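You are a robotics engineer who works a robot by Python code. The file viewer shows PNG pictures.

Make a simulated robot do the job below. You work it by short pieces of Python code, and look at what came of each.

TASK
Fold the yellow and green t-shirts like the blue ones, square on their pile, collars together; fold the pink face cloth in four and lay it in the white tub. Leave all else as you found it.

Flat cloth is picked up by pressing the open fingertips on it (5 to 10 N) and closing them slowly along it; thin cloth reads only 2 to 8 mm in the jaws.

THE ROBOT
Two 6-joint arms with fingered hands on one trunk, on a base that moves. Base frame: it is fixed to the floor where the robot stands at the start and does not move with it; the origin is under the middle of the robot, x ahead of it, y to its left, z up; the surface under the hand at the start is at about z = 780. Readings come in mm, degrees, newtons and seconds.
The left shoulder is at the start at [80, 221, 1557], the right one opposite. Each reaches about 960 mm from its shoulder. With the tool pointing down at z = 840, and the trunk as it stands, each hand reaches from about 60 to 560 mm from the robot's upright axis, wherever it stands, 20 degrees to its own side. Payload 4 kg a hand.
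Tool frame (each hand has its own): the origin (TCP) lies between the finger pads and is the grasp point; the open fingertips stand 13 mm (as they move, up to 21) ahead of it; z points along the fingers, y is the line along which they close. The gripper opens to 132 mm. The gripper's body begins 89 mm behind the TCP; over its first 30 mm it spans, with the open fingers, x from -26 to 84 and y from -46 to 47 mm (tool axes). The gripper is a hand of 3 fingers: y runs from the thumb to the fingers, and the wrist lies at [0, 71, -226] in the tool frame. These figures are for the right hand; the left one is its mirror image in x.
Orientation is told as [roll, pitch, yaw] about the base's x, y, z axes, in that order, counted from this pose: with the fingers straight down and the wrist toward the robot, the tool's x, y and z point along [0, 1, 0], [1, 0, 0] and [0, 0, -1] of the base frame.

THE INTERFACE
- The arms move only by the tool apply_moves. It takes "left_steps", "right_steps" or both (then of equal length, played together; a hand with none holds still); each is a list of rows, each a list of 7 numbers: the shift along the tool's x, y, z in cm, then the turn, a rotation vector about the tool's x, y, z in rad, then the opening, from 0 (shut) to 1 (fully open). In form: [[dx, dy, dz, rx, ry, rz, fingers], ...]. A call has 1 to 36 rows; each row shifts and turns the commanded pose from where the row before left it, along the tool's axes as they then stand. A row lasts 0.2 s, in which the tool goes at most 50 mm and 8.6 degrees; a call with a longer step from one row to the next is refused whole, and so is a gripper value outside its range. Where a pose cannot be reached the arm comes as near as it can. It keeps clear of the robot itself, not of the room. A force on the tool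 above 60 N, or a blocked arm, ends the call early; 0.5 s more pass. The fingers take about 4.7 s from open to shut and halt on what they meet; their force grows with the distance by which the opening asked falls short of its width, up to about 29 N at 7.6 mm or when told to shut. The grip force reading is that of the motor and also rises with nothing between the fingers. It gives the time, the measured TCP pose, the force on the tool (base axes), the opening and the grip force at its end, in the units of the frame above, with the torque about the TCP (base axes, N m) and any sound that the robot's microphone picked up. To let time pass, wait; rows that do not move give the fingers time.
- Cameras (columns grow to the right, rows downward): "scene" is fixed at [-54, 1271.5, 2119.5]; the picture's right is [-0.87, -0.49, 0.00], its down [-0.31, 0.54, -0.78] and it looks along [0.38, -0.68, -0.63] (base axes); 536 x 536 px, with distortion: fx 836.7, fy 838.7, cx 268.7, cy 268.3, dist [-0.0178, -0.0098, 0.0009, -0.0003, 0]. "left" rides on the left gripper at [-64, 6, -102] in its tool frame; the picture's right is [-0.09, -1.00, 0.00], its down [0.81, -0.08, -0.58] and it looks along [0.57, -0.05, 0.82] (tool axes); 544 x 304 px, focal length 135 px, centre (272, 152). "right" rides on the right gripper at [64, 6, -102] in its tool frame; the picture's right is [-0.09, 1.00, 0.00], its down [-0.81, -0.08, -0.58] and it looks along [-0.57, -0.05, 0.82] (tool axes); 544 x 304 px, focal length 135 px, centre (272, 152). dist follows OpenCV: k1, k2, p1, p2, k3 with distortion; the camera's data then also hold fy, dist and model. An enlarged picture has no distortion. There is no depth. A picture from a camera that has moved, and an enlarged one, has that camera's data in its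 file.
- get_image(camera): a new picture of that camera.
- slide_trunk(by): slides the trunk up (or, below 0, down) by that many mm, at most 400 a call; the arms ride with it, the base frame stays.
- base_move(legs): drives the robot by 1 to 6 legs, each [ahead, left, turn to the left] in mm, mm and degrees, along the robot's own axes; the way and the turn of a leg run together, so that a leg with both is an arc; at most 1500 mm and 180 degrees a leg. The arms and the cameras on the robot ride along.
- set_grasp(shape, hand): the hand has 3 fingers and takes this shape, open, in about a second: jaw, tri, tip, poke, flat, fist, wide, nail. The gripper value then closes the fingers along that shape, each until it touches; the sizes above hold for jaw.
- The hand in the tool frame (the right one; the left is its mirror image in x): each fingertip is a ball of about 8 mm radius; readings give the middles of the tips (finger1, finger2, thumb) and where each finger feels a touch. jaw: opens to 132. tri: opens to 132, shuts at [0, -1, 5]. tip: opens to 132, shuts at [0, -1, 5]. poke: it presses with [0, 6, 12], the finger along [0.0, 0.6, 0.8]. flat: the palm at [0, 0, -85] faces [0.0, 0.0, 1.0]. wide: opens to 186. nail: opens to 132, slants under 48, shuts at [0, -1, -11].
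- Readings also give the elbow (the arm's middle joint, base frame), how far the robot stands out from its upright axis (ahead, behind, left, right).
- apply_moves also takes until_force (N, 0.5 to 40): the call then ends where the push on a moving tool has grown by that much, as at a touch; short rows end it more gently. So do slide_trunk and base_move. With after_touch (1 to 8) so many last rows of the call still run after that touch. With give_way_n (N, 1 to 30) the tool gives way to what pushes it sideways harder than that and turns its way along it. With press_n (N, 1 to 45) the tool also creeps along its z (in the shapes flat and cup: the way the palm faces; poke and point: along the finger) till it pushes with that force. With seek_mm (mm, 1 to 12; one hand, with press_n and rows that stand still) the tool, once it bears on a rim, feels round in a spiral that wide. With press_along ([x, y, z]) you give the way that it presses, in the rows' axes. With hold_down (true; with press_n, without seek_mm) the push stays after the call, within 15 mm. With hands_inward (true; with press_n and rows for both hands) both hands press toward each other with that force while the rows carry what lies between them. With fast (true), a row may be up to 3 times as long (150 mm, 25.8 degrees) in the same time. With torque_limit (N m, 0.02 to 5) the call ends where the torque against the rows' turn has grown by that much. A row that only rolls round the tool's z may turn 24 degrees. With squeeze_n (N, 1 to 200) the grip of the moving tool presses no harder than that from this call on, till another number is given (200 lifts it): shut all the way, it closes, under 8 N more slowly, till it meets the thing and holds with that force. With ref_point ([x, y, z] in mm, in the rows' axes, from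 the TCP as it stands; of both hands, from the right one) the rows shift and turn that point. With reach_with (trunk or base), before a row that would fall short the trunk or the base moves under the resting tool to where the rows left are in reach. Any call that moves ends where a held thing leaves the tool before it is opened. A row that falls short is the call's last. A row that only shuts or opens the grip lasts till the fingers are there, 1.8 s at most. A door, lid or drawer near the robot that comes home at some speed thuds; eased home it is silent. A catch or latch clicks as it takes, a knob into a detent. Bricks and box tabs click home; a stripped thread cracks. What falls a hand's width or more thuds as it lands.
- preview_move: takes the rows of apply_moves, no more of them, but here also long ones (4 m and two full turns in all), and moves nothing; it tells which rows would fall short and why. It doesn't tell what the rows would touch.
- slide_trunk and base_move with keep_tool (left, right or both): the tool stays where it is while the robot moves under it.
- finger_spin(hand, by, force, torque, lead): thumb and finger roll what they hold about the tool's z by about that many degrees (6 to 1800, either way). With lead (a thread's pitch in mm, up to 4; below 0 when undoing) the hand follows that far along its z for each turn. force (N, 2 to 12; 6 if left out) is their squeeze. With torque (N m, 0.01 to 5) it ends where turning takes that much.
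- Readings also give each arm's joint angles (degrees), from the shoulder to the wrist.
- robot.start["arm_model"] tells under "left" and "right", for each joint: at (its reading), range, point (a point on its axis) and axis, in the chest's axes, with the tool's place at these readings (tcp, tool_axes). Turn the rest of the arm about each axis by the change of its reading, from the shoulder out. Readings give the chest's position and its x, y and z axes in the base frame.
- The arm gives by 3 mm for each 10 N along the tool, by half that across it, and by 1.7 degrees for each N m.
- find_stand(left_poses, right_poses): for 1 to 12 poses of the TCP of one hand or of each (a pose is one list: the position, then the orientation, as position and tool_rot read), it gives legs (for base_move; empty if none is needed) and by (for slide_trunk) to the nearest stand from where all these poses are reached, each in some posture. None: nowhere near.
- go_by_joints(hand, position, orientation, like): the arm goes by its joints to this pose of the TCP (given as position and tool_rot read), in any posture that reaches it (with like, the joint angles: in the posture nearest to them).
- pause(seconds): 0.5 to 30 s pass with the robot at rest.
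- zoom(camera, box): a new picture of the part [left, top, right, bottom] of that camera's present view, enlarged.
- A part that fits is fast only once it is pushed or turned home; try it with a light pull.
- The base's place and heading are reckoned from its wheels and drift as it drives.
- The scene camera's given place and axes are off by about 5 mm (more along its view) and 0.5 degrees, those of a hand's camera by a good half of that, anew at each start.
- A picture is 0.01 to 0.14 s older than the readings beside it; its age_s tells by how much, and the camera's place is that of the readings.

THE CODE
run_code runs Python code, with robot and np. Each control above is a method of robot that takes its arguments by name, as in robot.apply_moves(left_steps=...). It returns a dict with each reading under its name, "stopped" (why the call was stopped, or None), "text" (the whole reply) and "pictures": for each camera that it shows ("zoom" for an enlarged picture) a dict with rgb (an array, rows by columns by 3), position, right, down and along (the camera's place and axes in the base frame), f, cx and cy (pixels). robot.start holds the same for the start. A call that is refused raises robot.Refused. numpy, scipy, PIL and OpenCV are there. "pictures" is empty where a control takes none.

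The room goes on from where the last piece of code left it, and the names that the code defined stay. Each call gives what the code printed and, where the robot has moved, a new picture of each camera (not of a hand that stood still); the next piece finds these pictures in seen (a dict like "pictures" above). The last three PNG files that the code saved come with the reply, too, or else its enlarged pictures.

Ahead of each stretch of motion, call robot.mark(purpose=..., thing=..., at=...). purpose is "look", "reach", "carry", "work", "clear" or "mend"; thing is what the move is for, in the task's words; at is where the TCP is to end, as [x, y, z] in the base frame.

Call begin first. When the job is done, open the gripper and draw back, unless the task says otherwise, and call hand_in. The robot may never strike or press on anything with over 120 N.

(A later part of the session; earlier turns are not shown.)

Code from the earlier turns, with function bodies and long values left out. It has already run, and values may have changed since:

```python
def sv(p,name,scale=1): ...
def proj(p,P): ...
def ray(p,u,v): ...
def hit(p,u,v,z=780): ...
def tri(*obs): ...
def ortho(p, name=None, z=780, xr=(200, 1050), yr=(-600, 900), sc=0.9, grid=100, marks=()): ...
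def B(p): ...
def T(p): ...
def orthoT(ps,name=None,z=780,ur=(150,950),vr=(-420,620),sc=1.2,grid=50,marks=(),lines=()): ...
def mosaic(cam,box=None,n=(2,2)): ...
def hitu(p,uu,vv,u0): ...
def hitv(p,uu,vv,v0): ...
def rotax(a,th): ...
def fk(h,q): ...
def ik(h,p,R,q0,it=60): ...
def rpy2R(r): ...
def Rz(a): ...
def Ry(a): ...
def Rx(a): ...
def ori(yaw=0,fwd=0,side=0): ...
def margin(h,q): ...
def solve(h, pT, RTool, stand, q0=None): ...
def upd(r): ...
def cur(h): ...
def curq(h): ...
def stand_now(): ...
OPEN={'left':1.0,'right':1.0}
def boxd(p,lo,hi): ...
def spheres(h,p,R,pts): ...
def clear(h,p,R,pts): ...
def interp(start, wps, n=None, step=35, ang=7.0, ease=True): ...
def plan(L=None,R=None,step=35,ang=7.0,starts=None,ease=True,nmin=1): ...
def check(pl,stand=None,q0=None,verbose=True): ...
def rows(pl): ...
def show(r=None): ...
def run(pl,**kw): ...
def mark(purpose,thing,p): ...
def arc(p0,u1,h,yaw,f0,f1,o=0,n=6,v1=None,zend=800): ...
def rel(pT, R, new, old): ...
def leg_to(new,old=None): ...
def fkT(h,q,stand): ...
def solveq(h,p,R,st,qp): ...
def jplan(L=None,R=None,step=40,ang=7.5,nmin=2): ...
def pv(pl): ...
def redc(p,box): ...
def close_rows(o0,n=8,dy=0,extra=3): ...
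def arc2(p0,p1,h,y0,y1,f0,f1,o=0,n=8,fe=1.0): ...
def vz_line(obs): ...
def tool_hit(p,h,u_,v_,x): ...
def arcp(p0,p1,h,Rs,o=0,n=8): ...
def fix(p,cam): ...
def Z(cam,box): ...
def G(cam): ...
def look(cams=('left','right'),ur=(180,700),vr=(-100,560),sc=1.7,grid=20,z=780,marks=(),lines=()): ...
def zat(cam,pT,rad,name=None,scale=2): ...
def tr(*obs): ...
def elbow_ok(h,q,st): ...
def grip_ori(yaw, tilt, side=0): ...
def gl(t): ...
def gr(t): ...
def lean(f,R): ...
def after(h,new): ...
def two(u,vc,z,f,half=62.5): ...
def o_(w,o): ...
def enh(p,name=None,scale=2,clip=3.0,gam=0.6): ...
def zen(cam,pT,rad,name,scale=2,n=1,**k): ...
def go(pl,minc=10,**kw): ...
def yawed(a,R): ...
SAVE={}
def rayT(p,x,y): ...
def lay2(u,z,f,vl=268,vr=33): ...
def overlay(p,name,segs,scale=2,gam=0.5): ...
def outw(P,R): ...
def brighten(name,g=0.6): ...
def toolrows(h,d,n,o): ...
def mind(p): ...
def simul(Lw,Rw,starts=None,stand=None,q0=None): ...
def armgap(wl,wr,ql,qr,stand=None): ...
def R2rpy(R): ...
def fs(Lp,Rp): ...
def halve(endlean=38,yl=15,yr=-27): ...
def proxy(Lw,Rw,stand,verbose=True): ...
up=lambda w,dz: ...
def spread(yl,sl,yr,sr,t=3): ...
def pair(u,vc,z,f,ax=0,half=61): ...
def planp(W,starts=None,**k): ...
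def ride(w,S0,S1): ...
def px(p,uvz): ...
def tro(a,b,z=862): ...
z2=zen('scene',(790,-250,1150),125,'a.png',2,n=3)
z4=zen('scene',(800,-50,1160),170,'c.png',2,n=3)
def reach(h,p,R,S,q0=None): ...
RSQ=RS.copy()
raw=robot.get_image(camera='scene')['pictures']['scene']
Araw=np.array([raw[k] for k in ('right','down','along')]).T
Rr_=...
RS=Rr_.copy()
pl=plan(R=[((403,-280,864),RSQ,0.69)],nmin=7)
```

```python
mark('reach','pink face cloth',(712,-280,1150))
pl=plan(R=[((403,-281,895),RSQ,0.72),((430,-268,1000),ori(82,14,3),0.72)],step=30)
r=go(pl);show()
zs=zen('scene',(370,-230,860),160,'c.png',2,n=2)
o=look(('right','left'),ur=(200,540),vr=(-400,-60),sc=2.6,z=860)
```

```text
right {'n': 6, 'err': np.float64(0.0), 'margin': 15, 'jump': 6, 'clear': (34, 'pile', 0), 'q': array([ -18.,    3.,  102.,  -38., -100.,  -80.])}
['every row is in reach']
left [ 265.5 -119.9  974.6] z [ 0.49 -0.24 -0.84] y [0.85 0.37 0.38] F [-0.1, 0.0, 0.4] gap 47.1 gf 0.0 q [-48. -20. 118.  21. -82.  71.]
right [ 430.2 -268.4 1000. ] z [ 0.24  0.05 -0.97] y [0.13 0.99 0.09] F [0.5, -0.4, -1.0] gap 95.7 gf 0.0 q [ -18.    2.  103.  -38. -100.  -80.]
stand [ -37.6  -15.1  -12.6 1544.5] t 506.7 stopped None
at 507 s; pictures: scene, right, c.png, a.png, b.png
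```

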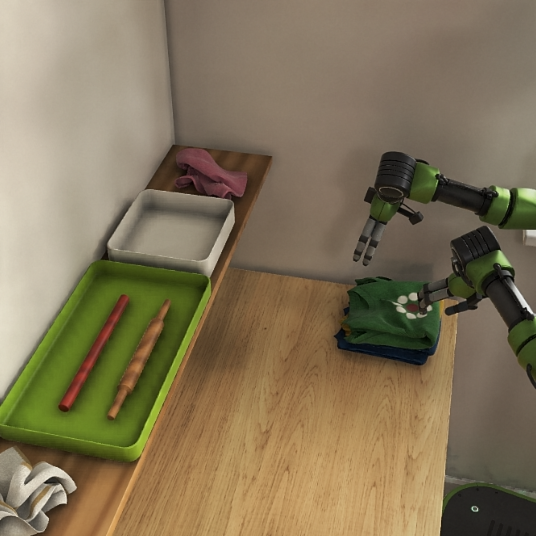

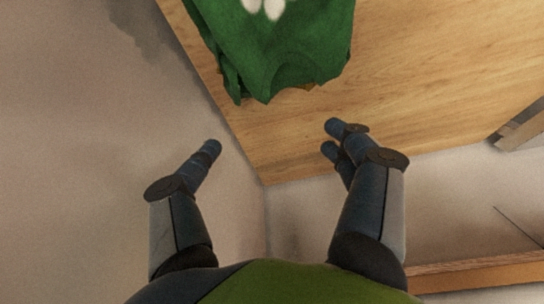

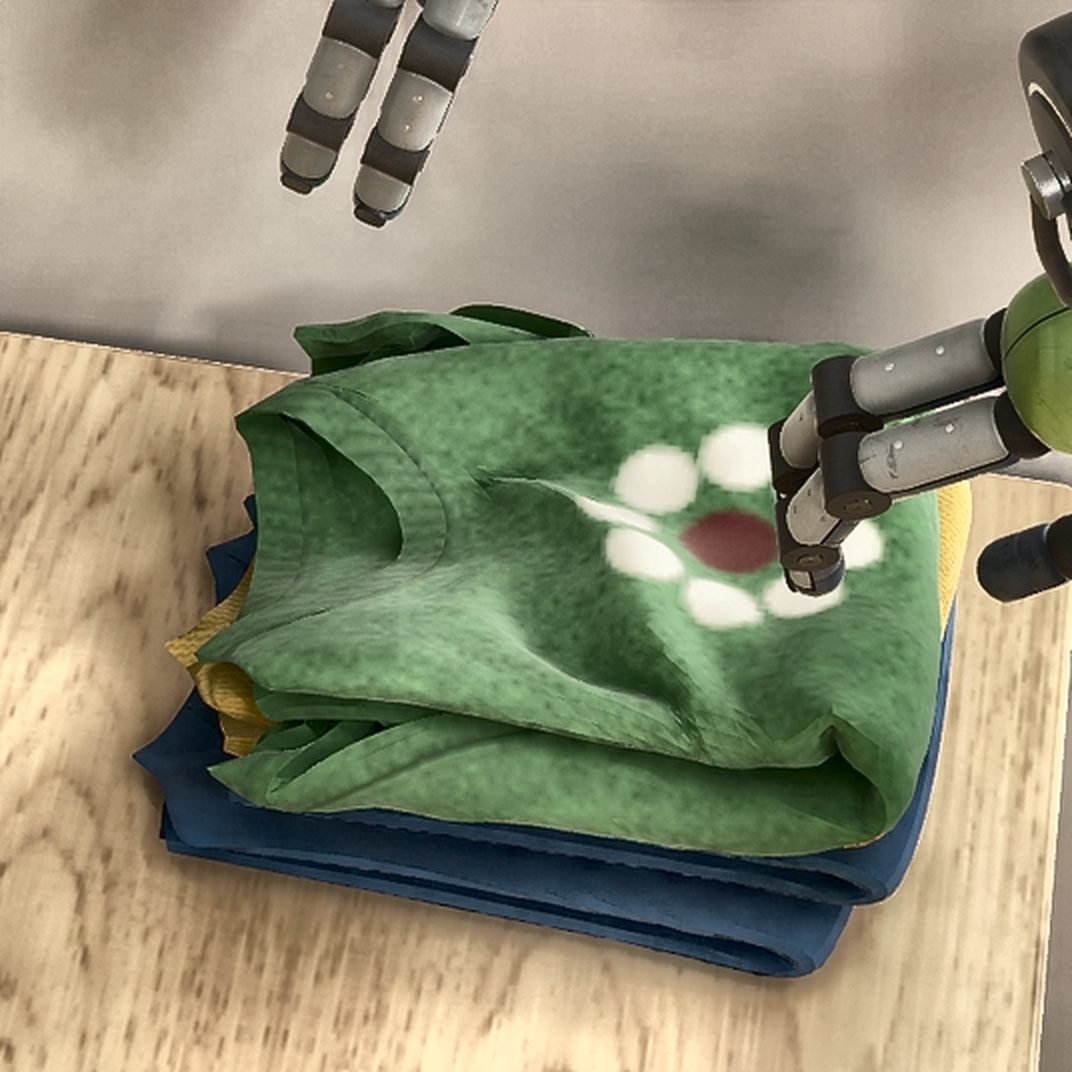

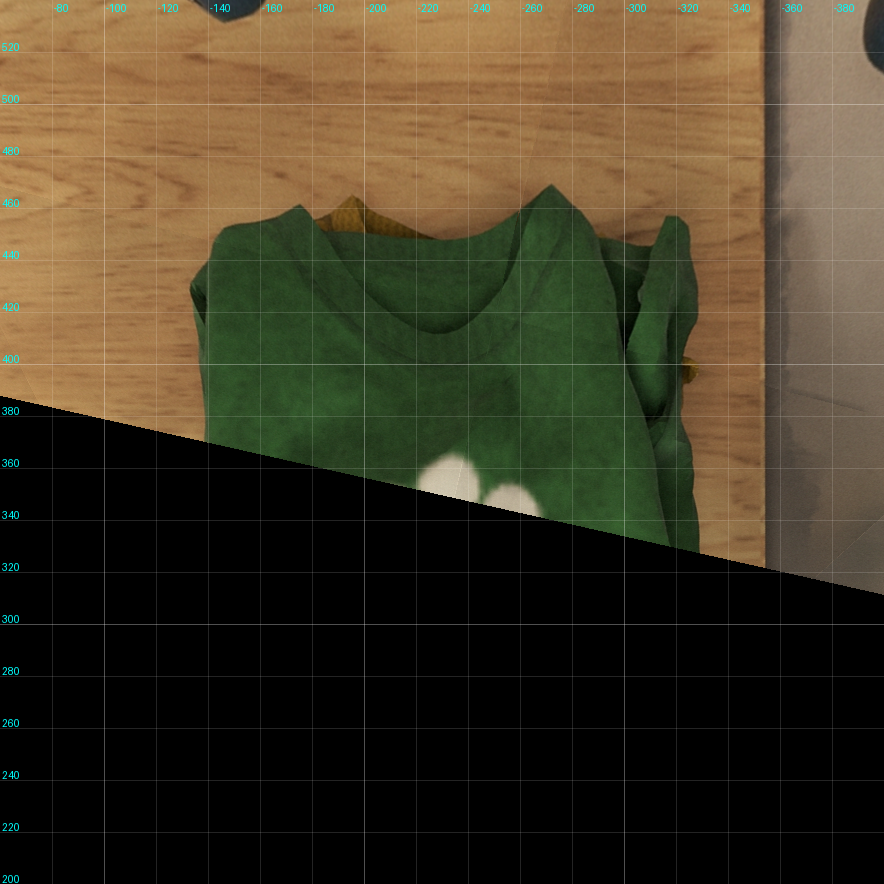

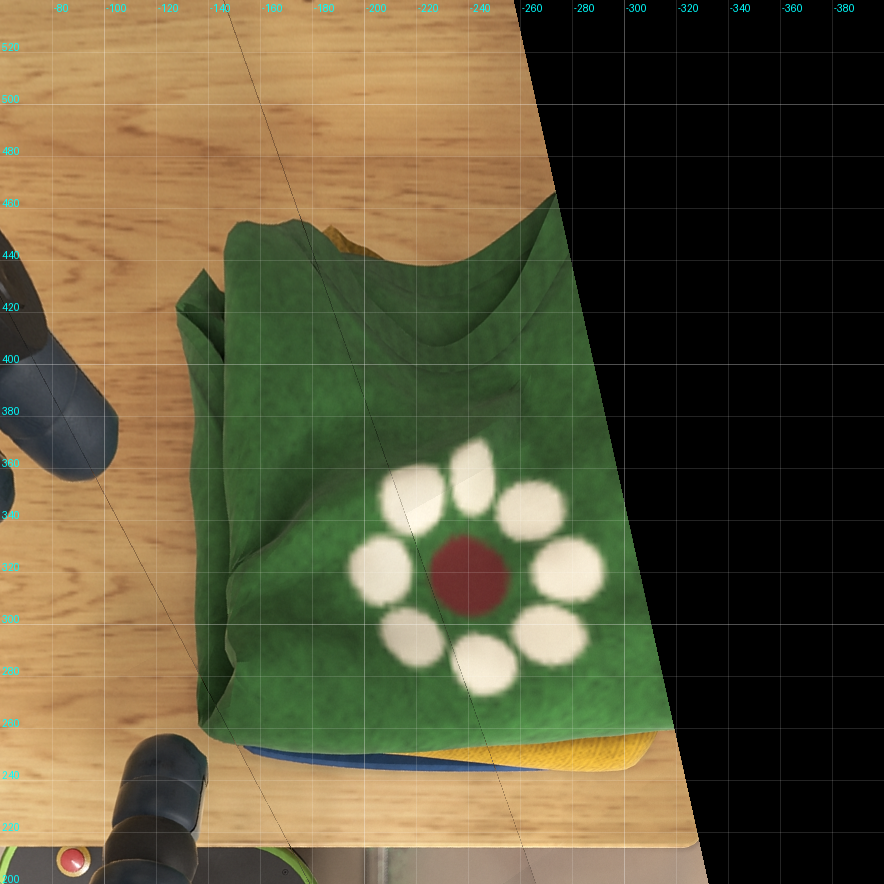

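```python
Rw=[((490,-264,1090),ori(78,26,1),0.55),((565,-262,1185),ori(74,36,0),0.36)]
Lw=[((290,-20,965),ori(15,35,-22),0.36),((300,90,950),ori(5,40,-30),0.36)]
pl,rs=simul(Lw,Rw);pv(pl)
S5=(22,-15,-12.6,1585)
st={'right':ride(Rw[-1],stand_now(),S5)};print(st['right'][0])
p2=plan(R=[((690,-275,1195),ori(70,14,0),0.32),((710,-283,1168),ori(68,4,0),0.3),((712,-284,1152),ori(68,1,0),0.3)],starts=st,step=25);check(p2,stand=S5,q0={'right':rs['right']['q']})
```

```text
left {'n': 11, 'err': np.float64(0.0), 'margin': 25, 'jump': 11, 'clear': (139, 'pile', 0), 'q': array([ 23., -39., 120.,  33., -87., -10.])}
right {'n': 11, 'err': np.float64(0.1), 'margin': 11, 'jump': 2, 'clear': (79, 'wallR', 0), 'q': array([ -19.,   20.,  107.,  -42., -104.,  -74.])}
arm-arm 60
mind 104.0
["left hand would fall short: row 10, 11 (row 10: the arm would meet the robot's body; short by 8.0 mm and 1.0 degrees; the last pose is in reach with the trunk moved by -700.0 mm; with reach_with the robot looks for a place from which the rows are in reach)"]
[ 624.64765426 -261.86943064 1225.5       ]
right {'n': 7, 'err': np.float64(0.2), 'margin': 4, 'jump': 19, 'clear': (52, 'shelf', 7), 'q': array([ -15.,   60.,   27.,  -37., -103.,  -68.])}
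at 507 s; pictures: scene
```

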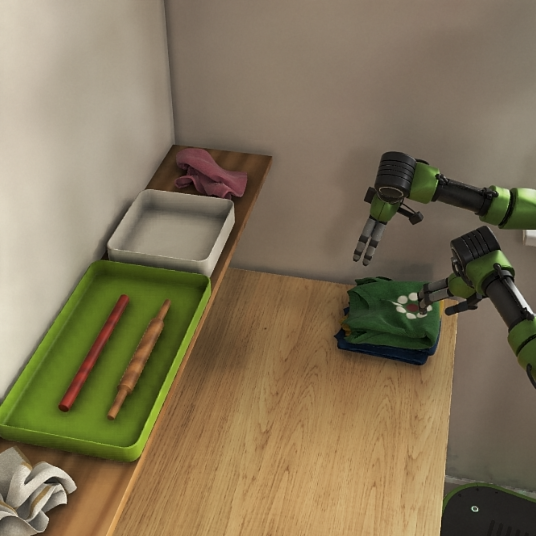

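```python
Lw=[((295,-30,965),ori(22,32,-16),0.36),((330,60,950),ori(20,35,-18),0.36)]
pl=plan(L=Lw,R=Rw,step=35);r=go(pl)
r=upd(robot.slide_trunk(by=40))
r=upd(robot.base_move(legs=[leg_to((27,-15,-12.6))]));show()
z3=zen('right',(740,-240,1145),110,'b.png',2,n=3)
z2=zen('scene',(770,-240,1150),125,'a.png',2,n=2)
```

```text
left {'n': 8, 'err': np.float64(0.0), 'margin': 25, 'jump': 9, 'clear': (139, 'pile', 0), 'q': array([  2., -33., 120.,  31., -86.,  24.])}
right {'n': 8, 'err': np.float64(0.0), 'margin': 11, 'jump': 3, 'clear': (79, 'wallR', 0), 'q': array([ -19.,   20.,  107.,  -42., -104.,  -74.])}
arm-arm 60
['every row is in reach']
left [391.7  61.2 990.9] z [ 0.57 -0.25 -0.78] y [0.77 0.49 0.41] F [0.1, -0.1, 0.6] gap 47.1 gf 0.0 q [  2. -33. 120.  31. -86.  23.]
right [ 626.  -260.8 1226.4] z [ 0.59  0.01 -0.81] y [0.22 0.96 0.17] F [1.6, -1.0, -0.7] gap 47.7 gf 0.1 q [ -19.   19.  108.  -42. -105.  -74.]
stand [  27.9  -19.   -12.3 1584.4] t 512.0 stopped None
at 512 s; pictures: scene, right, left, b.png, a.png
```

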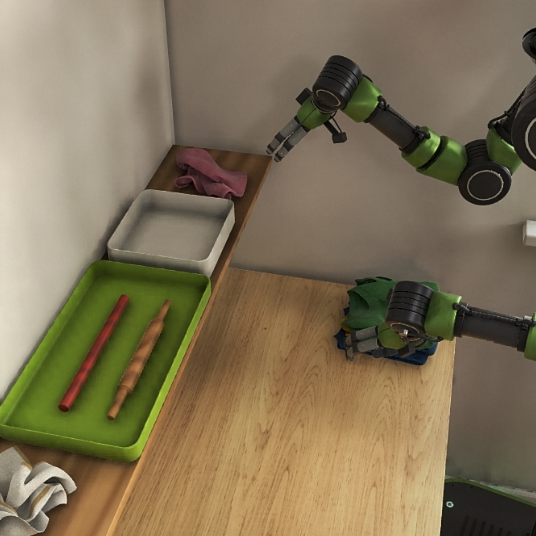

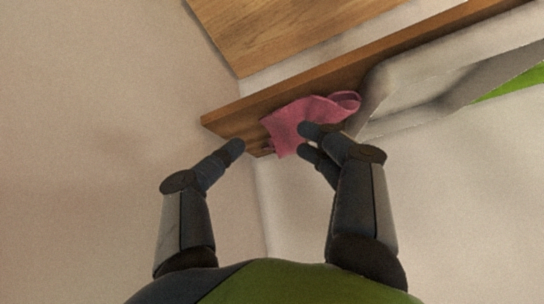

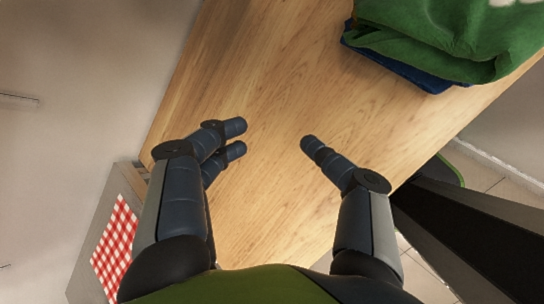

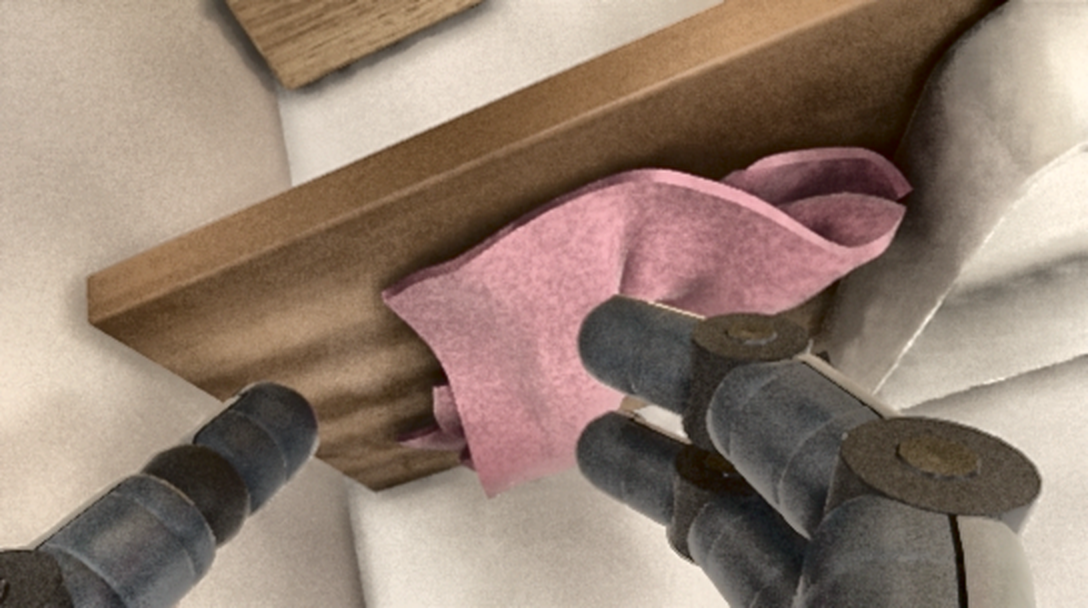

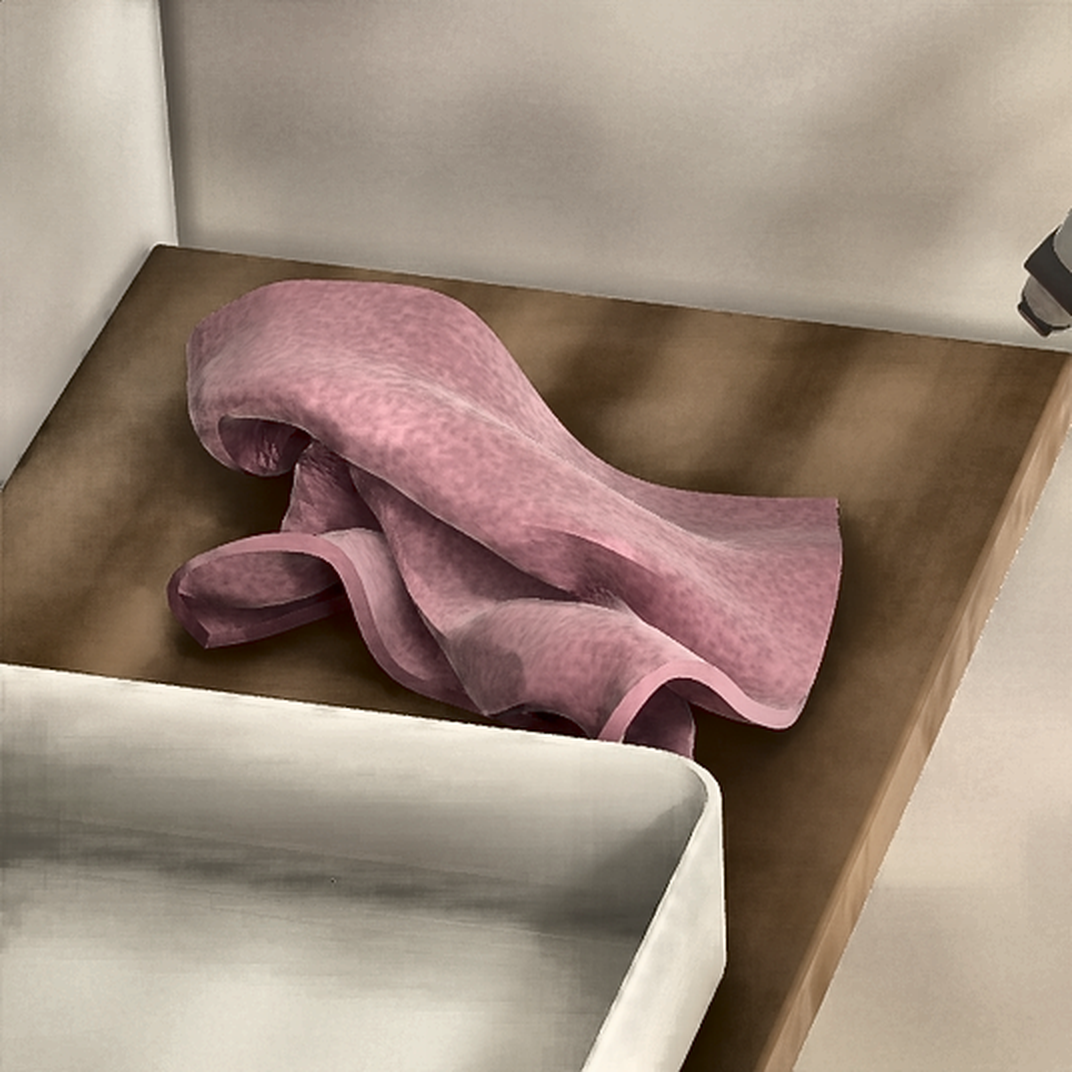

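```python
print('A');PA=tr((z3,386,296),(z2,837,501))
print('low');tr((z3,650,172),(z2,785,726))
print('shelf front corner',np.round(T(hit(z3,90/2,321/2,1128))),np.round(T(hit(z3,500/2,150/2,1128))))
for x,y in ((440,352),(465,430),(450,272),(520,222)): print((x,y),[np.round(T(hit(z3,x/2,y/2,z))) for z in (1135,1150)])
```

```text
A
[ 711. -290. 1138.] [0.8 0.8]
low
[ 700. -198. 1136.] [0.5 0.5]
shelf front corner [ 678. -381. 1128.] [ 677. -239. 1128.]
(440, 352) [array([ 762., -286., 1135.]), array([ 736., -281., 1150.])]
(465, 430) [array([ 849., -301., 1135.]), array([ 813., -294., 1150.])]
(450, 272) [array([ 713., -267., 1135.]), array([ 692., -264., 1150.])]
(520, 222) [array([ 702., -240., 1135.]), array([ 682., -239., 1150.])]
at 512 s; pictures: none, as the robot has not moved
```

```python
RA=ori(67,1,3)
pl=plan(R=[((690,-276,1200),ori(71,16,1),0.32),((717,-285,1174),ori(68,5,3),0.3),((719,-286,1153),RA,0.3)],step=22)
r=go(pl);show()
z3=zen('right',(720,-280,1135),70,'b.png',2,n=2)
```

```text
right {'n': 7, 'err': np.float64(0.2), 'margin': 4, 'jump': 17, 'clear': (53, 'shelf', 7), 'q': array([ -14.,   60.,   28.,  -34., -103.,  -69.])}
['every row is in reach']
left [394.2  61.1 990.1] z [ 0.57 -0.25 -0.78] y [0.77 0.49 0.41] F [0.1, 0.4, 1.1] gap 47.1 gf 0.0 q [  2. -33. 120.  31. -86.  23.]
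right [ 721.2 -286.1 1152.3] z [ 0.02  0.05 -1.  ] y [0.39 0.92 0.06] F [1.2, -0.1, -0.7] gap 40.2 gf 0.0 q [ -14.   60.   29.  -34. -104.  -69.]
stand [  28.1  -19.   -12.3 1584.4] t 514.9 stopped None
at 515 s; pictures: scene, right, b.png
```

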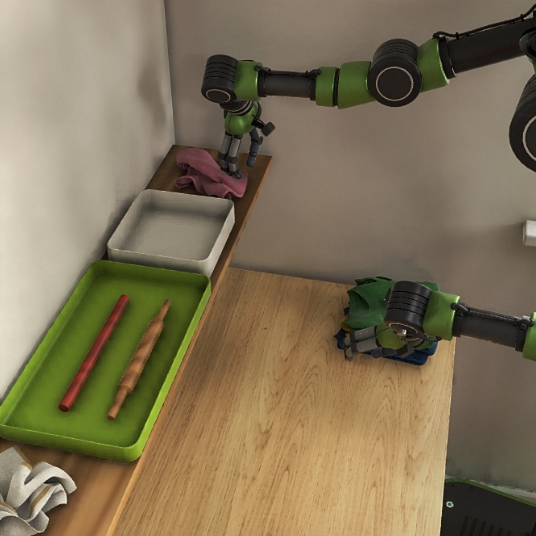

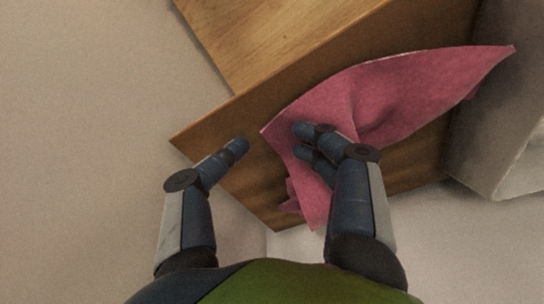

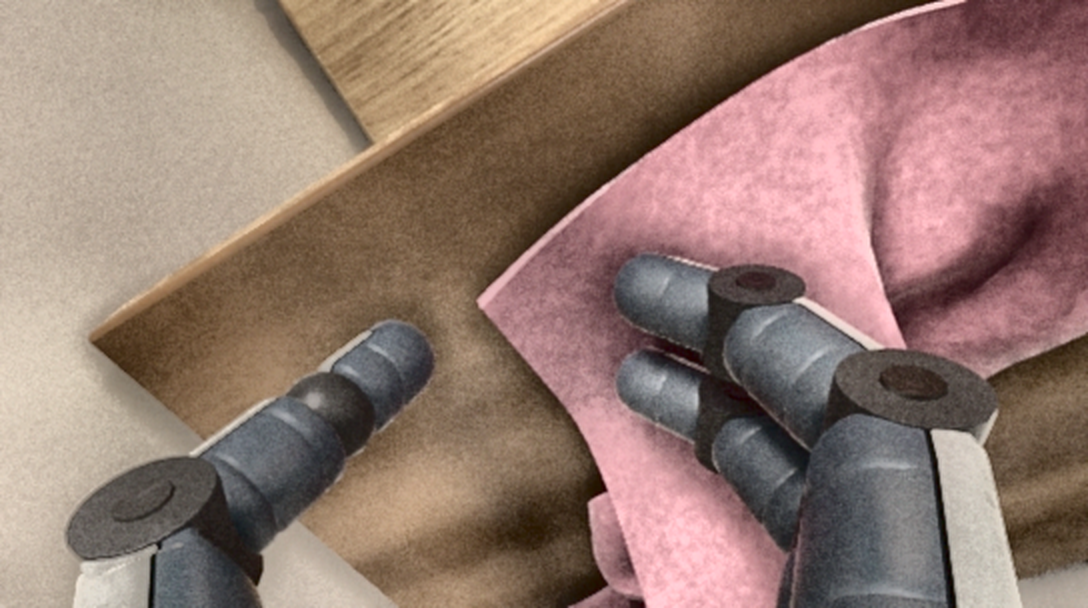

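```python
R=[[0,0,0,0,0,0,.3]]*5+close_rows(.3,9,6)
r=upd(robot.apply_moves(right_steps=R,press_n=6));OPEN['right']=0;show()
z3=zen('right',(720,-280,1135),60,'b.png',2,n=2)
```

```text
left [393.5  61.3 990.4] z [ 0.57 -0.25 -0.78] y [0.77 0.49 0.41] F [0.0, 0.4, 1.0] gap 47.1 gf 0.0 q [  2. -33. 120.  31. -86.  23.]
right [ 724.2 -279.8 1143.6] z [ 0.02  0.05 -1.  ] y [0.39 0.92 0.06] F [-1.2, -1.3, 6.8] gap 7.8 gf 29.4 q [-14.  64.  19. -33. -99. -65.]
stand [  28.1  -19.   -12.3 1584.5] t 520.5 stopped None
at 520 s; pictures: scene, right, b.png
```

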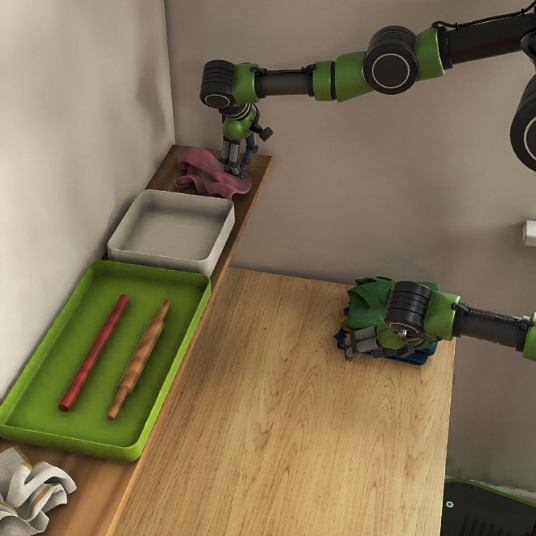

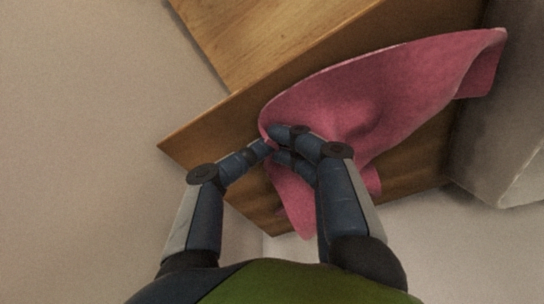

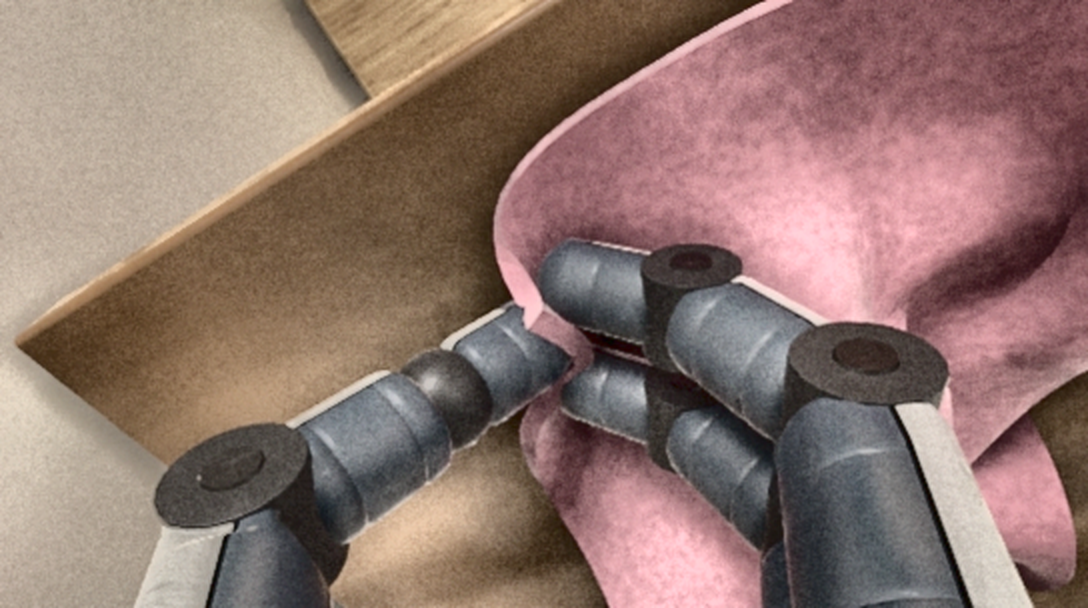

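```python
Rw=[((718,-280,1178),ori(67,9,3),0),((690,-272,1250),ori(60,34,2),0),((640,-255,1320),ori(45,58,0),0),((575,-225,1345),ori(28,74,0),0),((545,-190,1335),ori(15,78,0),0)]
pl=plan(R=Rw,step=35);rs=check(pl);pv(pl)
```

```text
right {'n': 16, 'err': np.float64(779.9), 'margin': 0, 'jump': 235, 'clear': (-22, 'wallR', 11), 'q': array([ -19.,   53.,  137., -155., -115.,  172.])}
['every row is in reach']
at 520 s; pictures: scene
```

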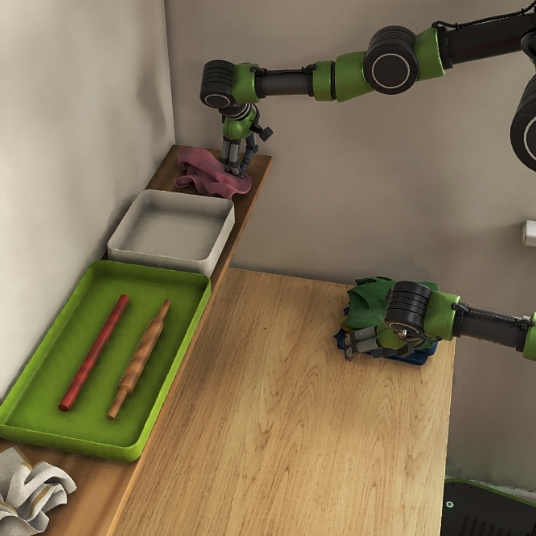

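```python
def trace(pl,h,stand=None,q=None):
    stand=stand or stand_now();q=curq(h) if q is None else q
    for P,R in zip(pl[h][0],pl[h][1]):
        q,e,pts=solve(h,P,R,stand,q);c=clear(h,P,R,pts);print(np.round(P),round(e,1),np.round(q),round(c[0]),c[1])
    return q
Rw=[((718,-280,1176),ori(67,12,3),0),((695,-272,1245),ori(64,42,2),0),((650,-255,1312),ori(54,68,0),0),((590,-225,1338),ori(36,84,0),0),((560,-190,1330),ori(22,88,0),0)]
pl=plan(R=Rw,step=35);trace(pl,'right');pv(pl)
```

```text
[ 724. -280. 1144.] 0.7 [-14.  68.  11. -33. -95. -63.] 44 shelf
[ 722. -280. 1154.] 782.4 [ -19.   82.    7. -129. -115.  172.] 54 shelf
[ 719. -280. 1174.] 649.3 [ -7.  80.   8. -28. -96. 172.] 17 wallR
[ 714. -280. 1190.] 706.6 [-10.  75.  22. -38. -90. 172.] 54 wallR
[ 710. -278. 1206.] 681.5 [ -7.  75.  18. -33. -84. 172.] 27 wallR
[ 705. -276. 1220.] 654.9 [ -7.  60.  51. -32. -96. 172.] 21 wallR
[ 699. -274. 1235.] 648.4 [ -6.  52.  69. -32. -99. 172.] 23 wallR
[ 692. -271. 1251.] 651.8 [  -6.   47.   82.  -31. -101.  172.] 23 wallR
[ 683. -268. 1269.] 660.9 [  -5.   44.   92.  -30. -102.  172.] 19 wallR
[ 672. -264. 1287.] 672.4 [  -5.   41.  101.  -28. -103.  172.] 18 wallR
[ 660. -259. 1303.] 686.6 [  -4.   38.  109.  -27. -104.  172.] 17 wallR
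[ 646. -253. 1315.] 705.1 [  -3.   35.  116.  -25. -104.  172.] 14 wallR
[ 630. -247. 1325.] 728.9 [  -0.   33.  121.  -20. -105.  172.] 0 wallR
[ 612. -238. 1333.] 755.1 [   2.   31.  125.  -15. -106.  172.] -12 wallR
[ 595. -229. 1338.] 784.1 [   4.   29.  130.  -11. -106.  172.] -21 wallR
[ 580. -216. 1337.] 815.0 [   7.   27.  131.   -5. -106.  172.] -34 wallR
[ 566. -199. 1333.] 847.0 [   9.   25.  132.    1. -105.  172.] -46 wallR
[ 560. -190. 1330.] 862.9 [  10.   24.  132.    4. -104.  172.] -50 wallR
['every row is in reach']
at 520 s; pictures: scene
```

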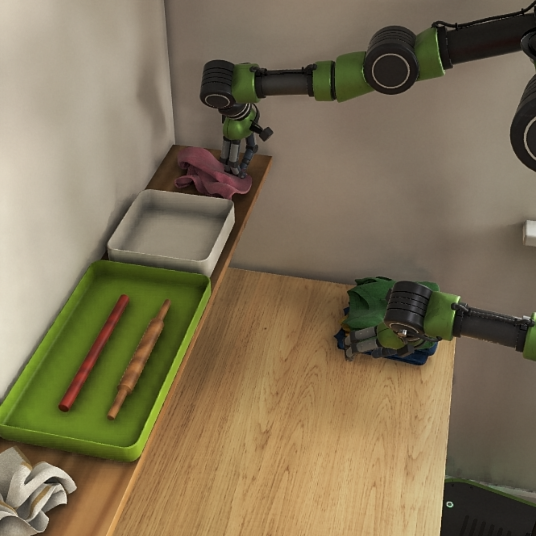

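```python
_solve0=solve
def solve(h,pT,RTool,stand,q0=None):
    a=_solve0(h,pT,RTool,stand,q0)
    if q0 is not None and (a[1]>2 or np.abs(a[0]-np.array(q0)).max()>60):
        q=np.array(q0,float).copy();d=max(0,50-q[2]);q[2]+=d;q[1]-=d/2;q[4]=max(q[4],-105)
        b=_solve0(h,pT,RTool,stand,q)
        if b[1]<=a[1]+0.5: a=b
    return a
trace(pl,'right')
Rw=[((718,-280,1178),ori(67,10,3),0),((692,-272,1250),ori(62,38,2),0),((645,-255,1315),ori(50,63,0),0),((585,-225,1338),ori(32,78,0),0),((560,-190,1330),ori(20,80,0),0)]
pl=plan(R=Rw,step=35);print();trace(pl,'right');pv(pl)
```

```text
[ 724. -280. 1144.] 0.7 [-14.  68.  11. -33. -95. -63.] 44 shelf
[ 722. -280. 1154.] 0.0 [ -14.   56.   37.  -34. -105.  -69.] 54 shelf
[ 719. -280. 1174.] 0.2 [ -15.   48.   56.  -35. -108.  -71.] 67 wallR
[ 714. -280. 1190.] 0.1 [ -15.   42.   68.  -35. -109.  -70.] 68 wallR
[ 710. -278. 1206.] 0.0 [ -15.   38.   78.  -35. -108.  -69.] 70 wallR
[ 705. -276. 1220.] 0.0 [ -15.   34.   86.  -35. -107.  -66.] 73 wallR
[ 699. -274. 1235.] 0.0 [ -16.   30.   93.  -36. -105.  -63.] 76 wallR
[ 692. -271. 1251.] 0.0 [ -17.   26.   99.  -36. -103.  -60.] 79 wallR
[ 683. -268. 1269.] 0.0 [ -17.   23.  105.  -35. -101.  -56.] 82 wallR
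[ 672. -264. 1287.] 0.0 [-18.  20. 111. -35. -99. -52.] 87 wallR
[ 660. -259. 1303.] 0.0 [-19.  16. 116. -36. -97. -47.] 90 wallR
[ 646. -253. 1315.] 0.0 [-20.  13. 120. -36. -94. -41.] 90 wallR
[ 630. -247. 1325.] 0.0 [-21.  10. 125. -34. -93. -35.] 89 wallR
[ 612. -238. 1333.] 0.0 [-22.   6. 128. -32. -92. -29.] 89 wallR
[ 595. -229. 1338.] 0.0 [-24.   2. 131. -31. -89. -21.] 88 wallR
[ 580. -216. 1337.] 0.0 [-26.  -1. 134. -30. -88. -14.] 87 wallR
[ 566. -199. 1333.] 0.0 [-28.  -3. 135. -28. -87.  -7.] 85 wallR
[ 560. -190. 1330.] 0.0 [-30.  -5. 135. -27. -86.  -2.] 82 wallR

[ 724. -280. 1144.] 0.7 [-14.  68.  11. -33. -95. -63.] 44 shelf
[ 722. -280. 1157.] 0.0 [ -14.   55.   38.  -34. -105.  -69.] 57 shelf
[ 717. -280. 1181.] 0.1 [ -15.   48.   57.  -35. -109.  -72.] 67 wallR
[ 712. -279. 1200.] 0.1 [ -15.   43.   69.  -35. -111.  -71.] 68 wallR
[ 706. -277. 1217.] 0.0 [ -15.   38.   79.  -35. -111.  -69.] 70 wallR
[ 700. -275. 1233.] 0.0 [ -16.   34.   87.  -35. -110.  -66.] 74 wallR
[ 693. -272. 1248.] 0.0 [ -16.   31.   95.  -36. -108.  -63.] 78 wallR
[ 684. -269. 1266.] 0.0 [ -17.   28.  101.  -35. -108.  -59.] 80 wallR
[ 673. -266. 1284.] 0.0 [ -17.   24.  108.  -34. -107.  -55.] 84 wallR
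[ 661. -261. 1301.] 0.0 [ -18.   21.  113.  -34. -105.  -50.] 90 wallR
[ 647. -256. 1313.] 0.0 [ -19.   17.  119.  -34. -103.  -45.] 90 wallR
[ 632. -250. 1323.] 0.0 [ -20.   14.  123.  -32. -103.  -39.] 90 wallR
[ 614. -242. 1331.] 0.0 [ -21.   11.  128.  -30. -102.  -33.] 90 wallR
[ 596. -233. 1337.] 0.0 [ -22.    7.  131.  -28. -100.  -26.] 89 wallR
[ 580. -220. 1338.] 0.0 [-24.   4. 134. -27. -99. -18.] 89 wallR
[ 566. -201. 1334.] 0.0 [-27.   2. 136. -24. -99. -10.] 89 wallR
[ 560. -190. 1330.] 0.0 [-29.   1. 136. -24. -99.  -6.] 88 wallR
['every row is in reach']
at 520 s; pictures: scene
```

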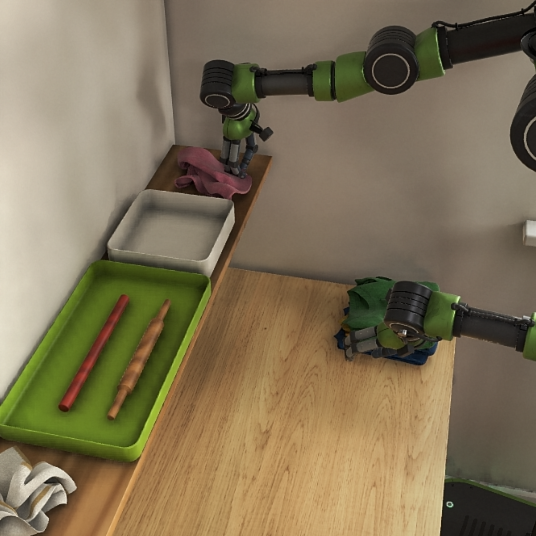

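```python
Rw=[((719,-280,1178),ori(67,11,3),0),((700,-275,1255),ori(62,42,2),0),((665,-265,1350),ori(48,74,0),0),((625,-250,1440),ori(26,96,0),0)]
pl=plan(R=Rw,step=35)
mark('carry','pink face cloth',(470,0,1260))
r=go(pl);show()
z2=zen('scene',(660,-240,1270),230,'a.png',2,n=1)
```

```text
right {'n': 17, 'err': np.float64(0.7), 'margin': 5, 'jump': 27, 'clear': (44, 'shelf', 0), 'q': array([-18.,  11., 134., -21., -87., -16.])}
['every row is in reach']
left [394.2  60.9 990.2] z [ 0.57 -0.25 -0.78] y [0.77 0.49 0.41] F [0.0, 0.3, 0.7] gap 47.1 gf 0.0 q [  2. -33. 120.  31. -86.  24.]
right [ 623.9 -249.9 1438.2] z [0.99 0.01 0.1 ] y [-0.09  0.44  0.89] F [0.6, -1.7, -2.1] gap 6.3 gf 28.8 q [-17.  10. 134. -20. -87. -17.]
stand [  28.1  -19.   -12.3 1584.4] t 524.4 stopped None
at 525 s; pictures: scene, right, a.png
```

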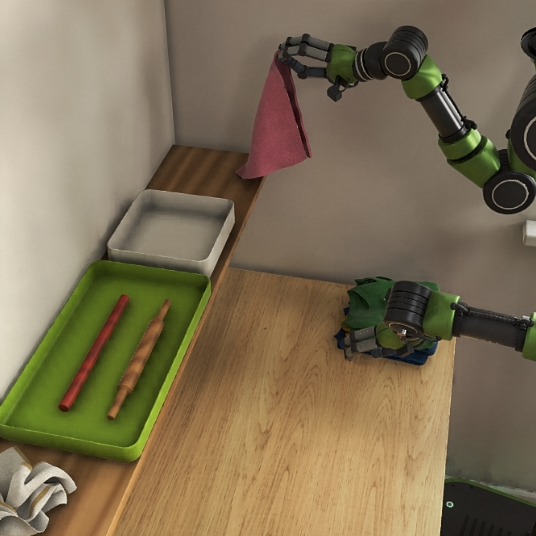

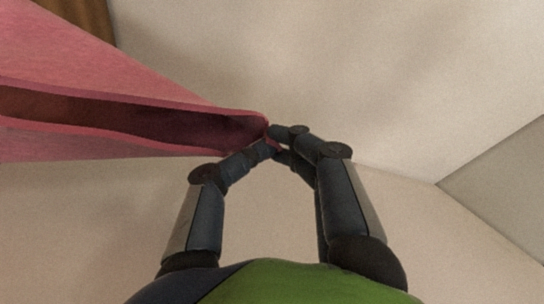

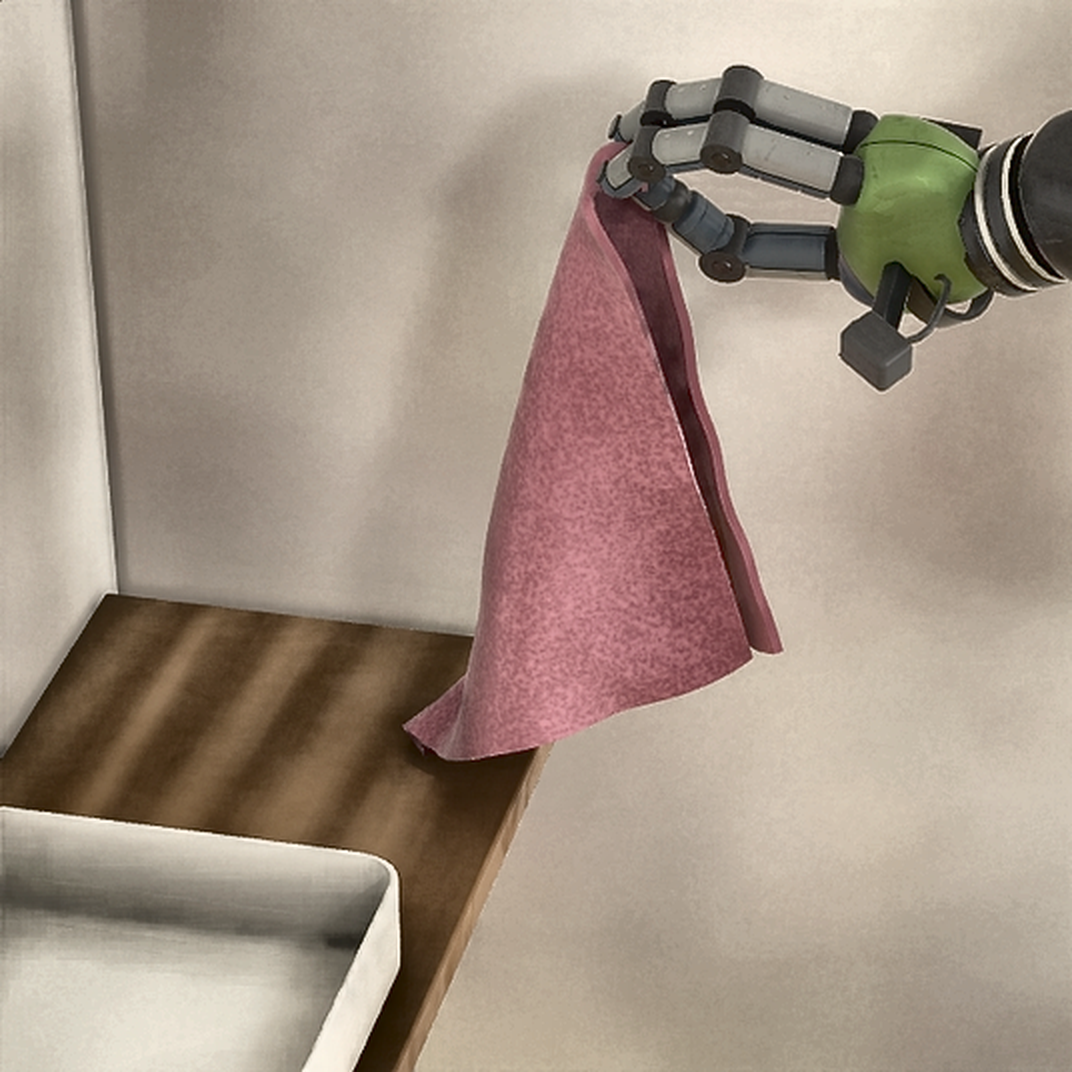

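```python
S0=stand_now();l1=[-95,10,2]
S1=(S0[0]-95*np.cos(np.radians(S0[2]+1))-10*np.sin(np.radians(S0[2]+1)),S0[1]-95*np.sin(np.radians(S0[2]+1))+10*np.cos(np.radians(S0[2]+1)),S0[2]+2,S0[3])
l2=leg_to((-62,90,0),S1);print(S1,l2)
r=upd(robot.base_move(legs=[l1,l2]));show()
z2=zen('scene',(570,-10,1250),230,'a.png',2,n=1)
```

```text
(np.float64(-63.12601019924044), np.float64(9.467373358913044), np.float64(-10.3), 1584.4) [-6.115655236039762, 80.41684040220522, 10.3]
left [281.6 242.1 990.3] z [ 0.61 -0.12 -0.78] y [0.65 0.64 0.41] F [-0.2, 0.3, 0.7] gap 47.1 gf 0.1 q [  2. -33. 120.  31. -86.  24.]
right [ 572.4  -14.1 1437.6] z [0.97 0.22 0.1 ] y [-0.18  0.41  0.89] F [1.2, -0.4, -1.4] gap 6.3 gf 29.3 q [-17.  10. 134. -20. -87. -17.]
stand [-5.8000e+01  9.2400e+01 -2.0000e-01  1.5844e+03] t 529.8 stopped None
at 530 s; pictures: scene, right, left, a.png
```

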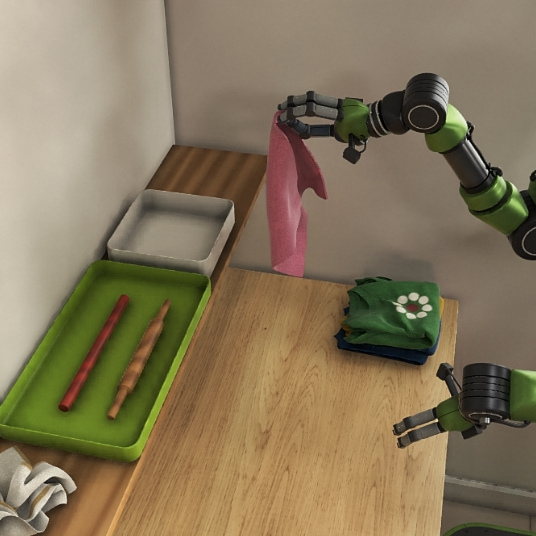

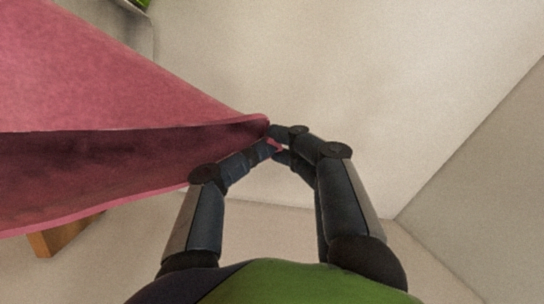

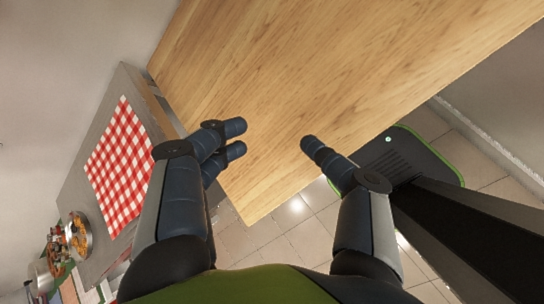

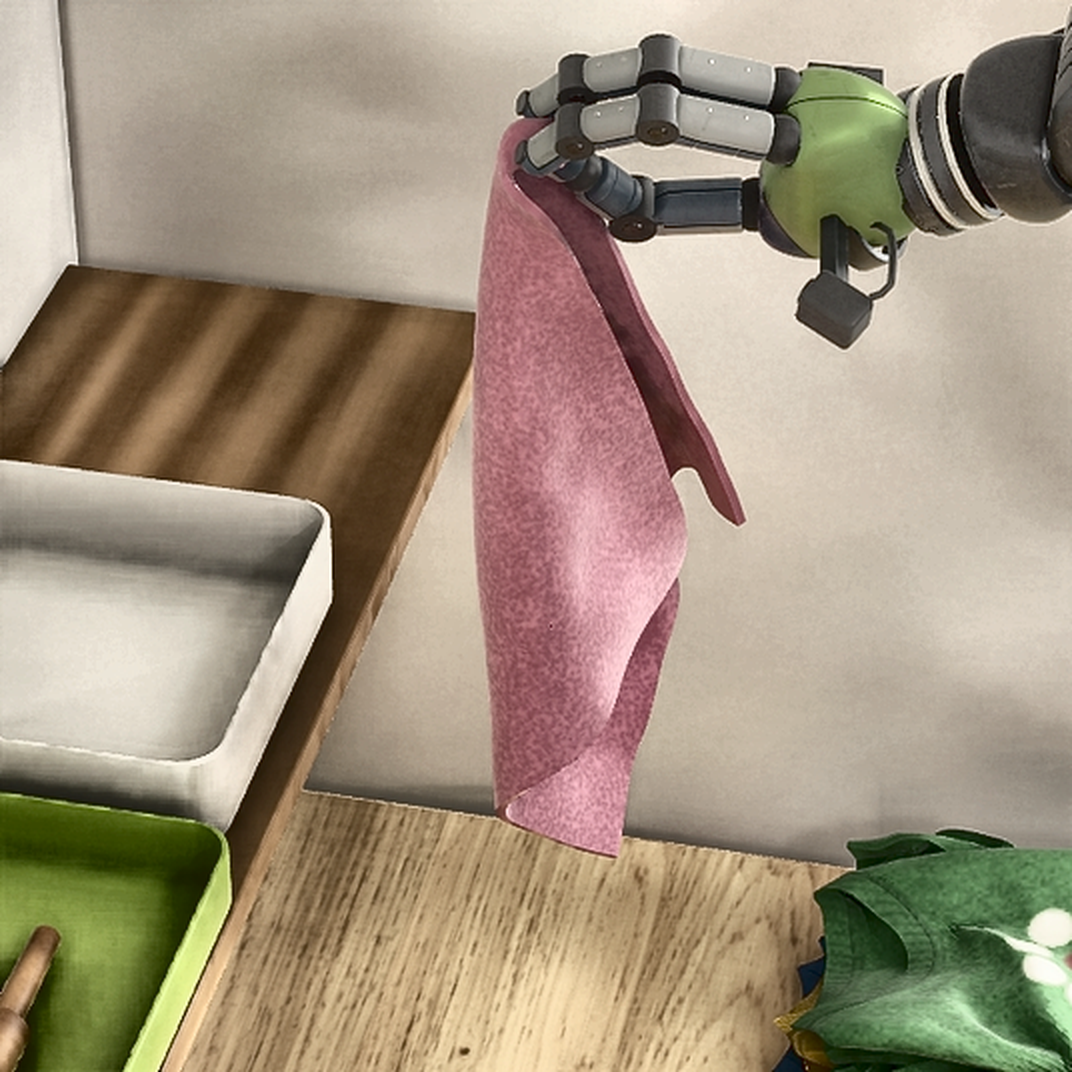

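```python
Rw=[((535,0,1335),ori(12,88,4),0),((500,15,1235),ori(8,76,4),0)]
Lw=[((300,175,1000),ori(55,50,-10),0.38),((315,105,1010),ori(88,62,0),0.4)]
pl=plan(L=Lw,R=Rw,step=30);print(mind(pl).min())
r=go(pl);r=upd(robot.pause(seconds=1.5));show()
z2=zen('scene',(470,30,1040),210,'a.png',2,n=1)
z1=zen('left',(470,30,1020),170,'b.png',2,n=1)
z3=zen('right',(470,30,1020),170,'c.png',2,n=1)
```

```text
152.0
left {'n': 9, 'err': np.float64(0.1), 'margin': 8, 'jump': 52, 'clear': (229, 'table', 0), 'q': array([-55., -30., 105., -53., -13., 164.])}
right {'n': 9, 'err': np.float64(0.2), 'margin': 13, 'jump': 8, 'clear': (204, 'wallR', 9), 'q': array([-28.,  -5., 127., -18., -90.,  19.])}
arm-arm 150
['every row is in reach']
left [ 313.7  107.4 1010.1] z [ 0.88 -0.   -0.47] y [0.02 1.   0.03] F [-1.1, 0.4, 1.6] gap 51.9 gf 0.1 q [-54. -30. 106. -51. -12. 162.]
right [ 500.2   17.2 1235.5] z [ 0.97  0.02 -0.24] y [0.24 0.07 0.97] F [1.5, -1.5, -1.8] gap 6.0 gf 28.5 q [-28.  -5. 127. -18. -90.  20.]
stand [-5.8000e+01  9.2600e+01 -2.0000e-01  1.5844e+03] t 537.7 stopped None
at 538 s; pictures: scene, right, left, a.png, b.png, c.png
```

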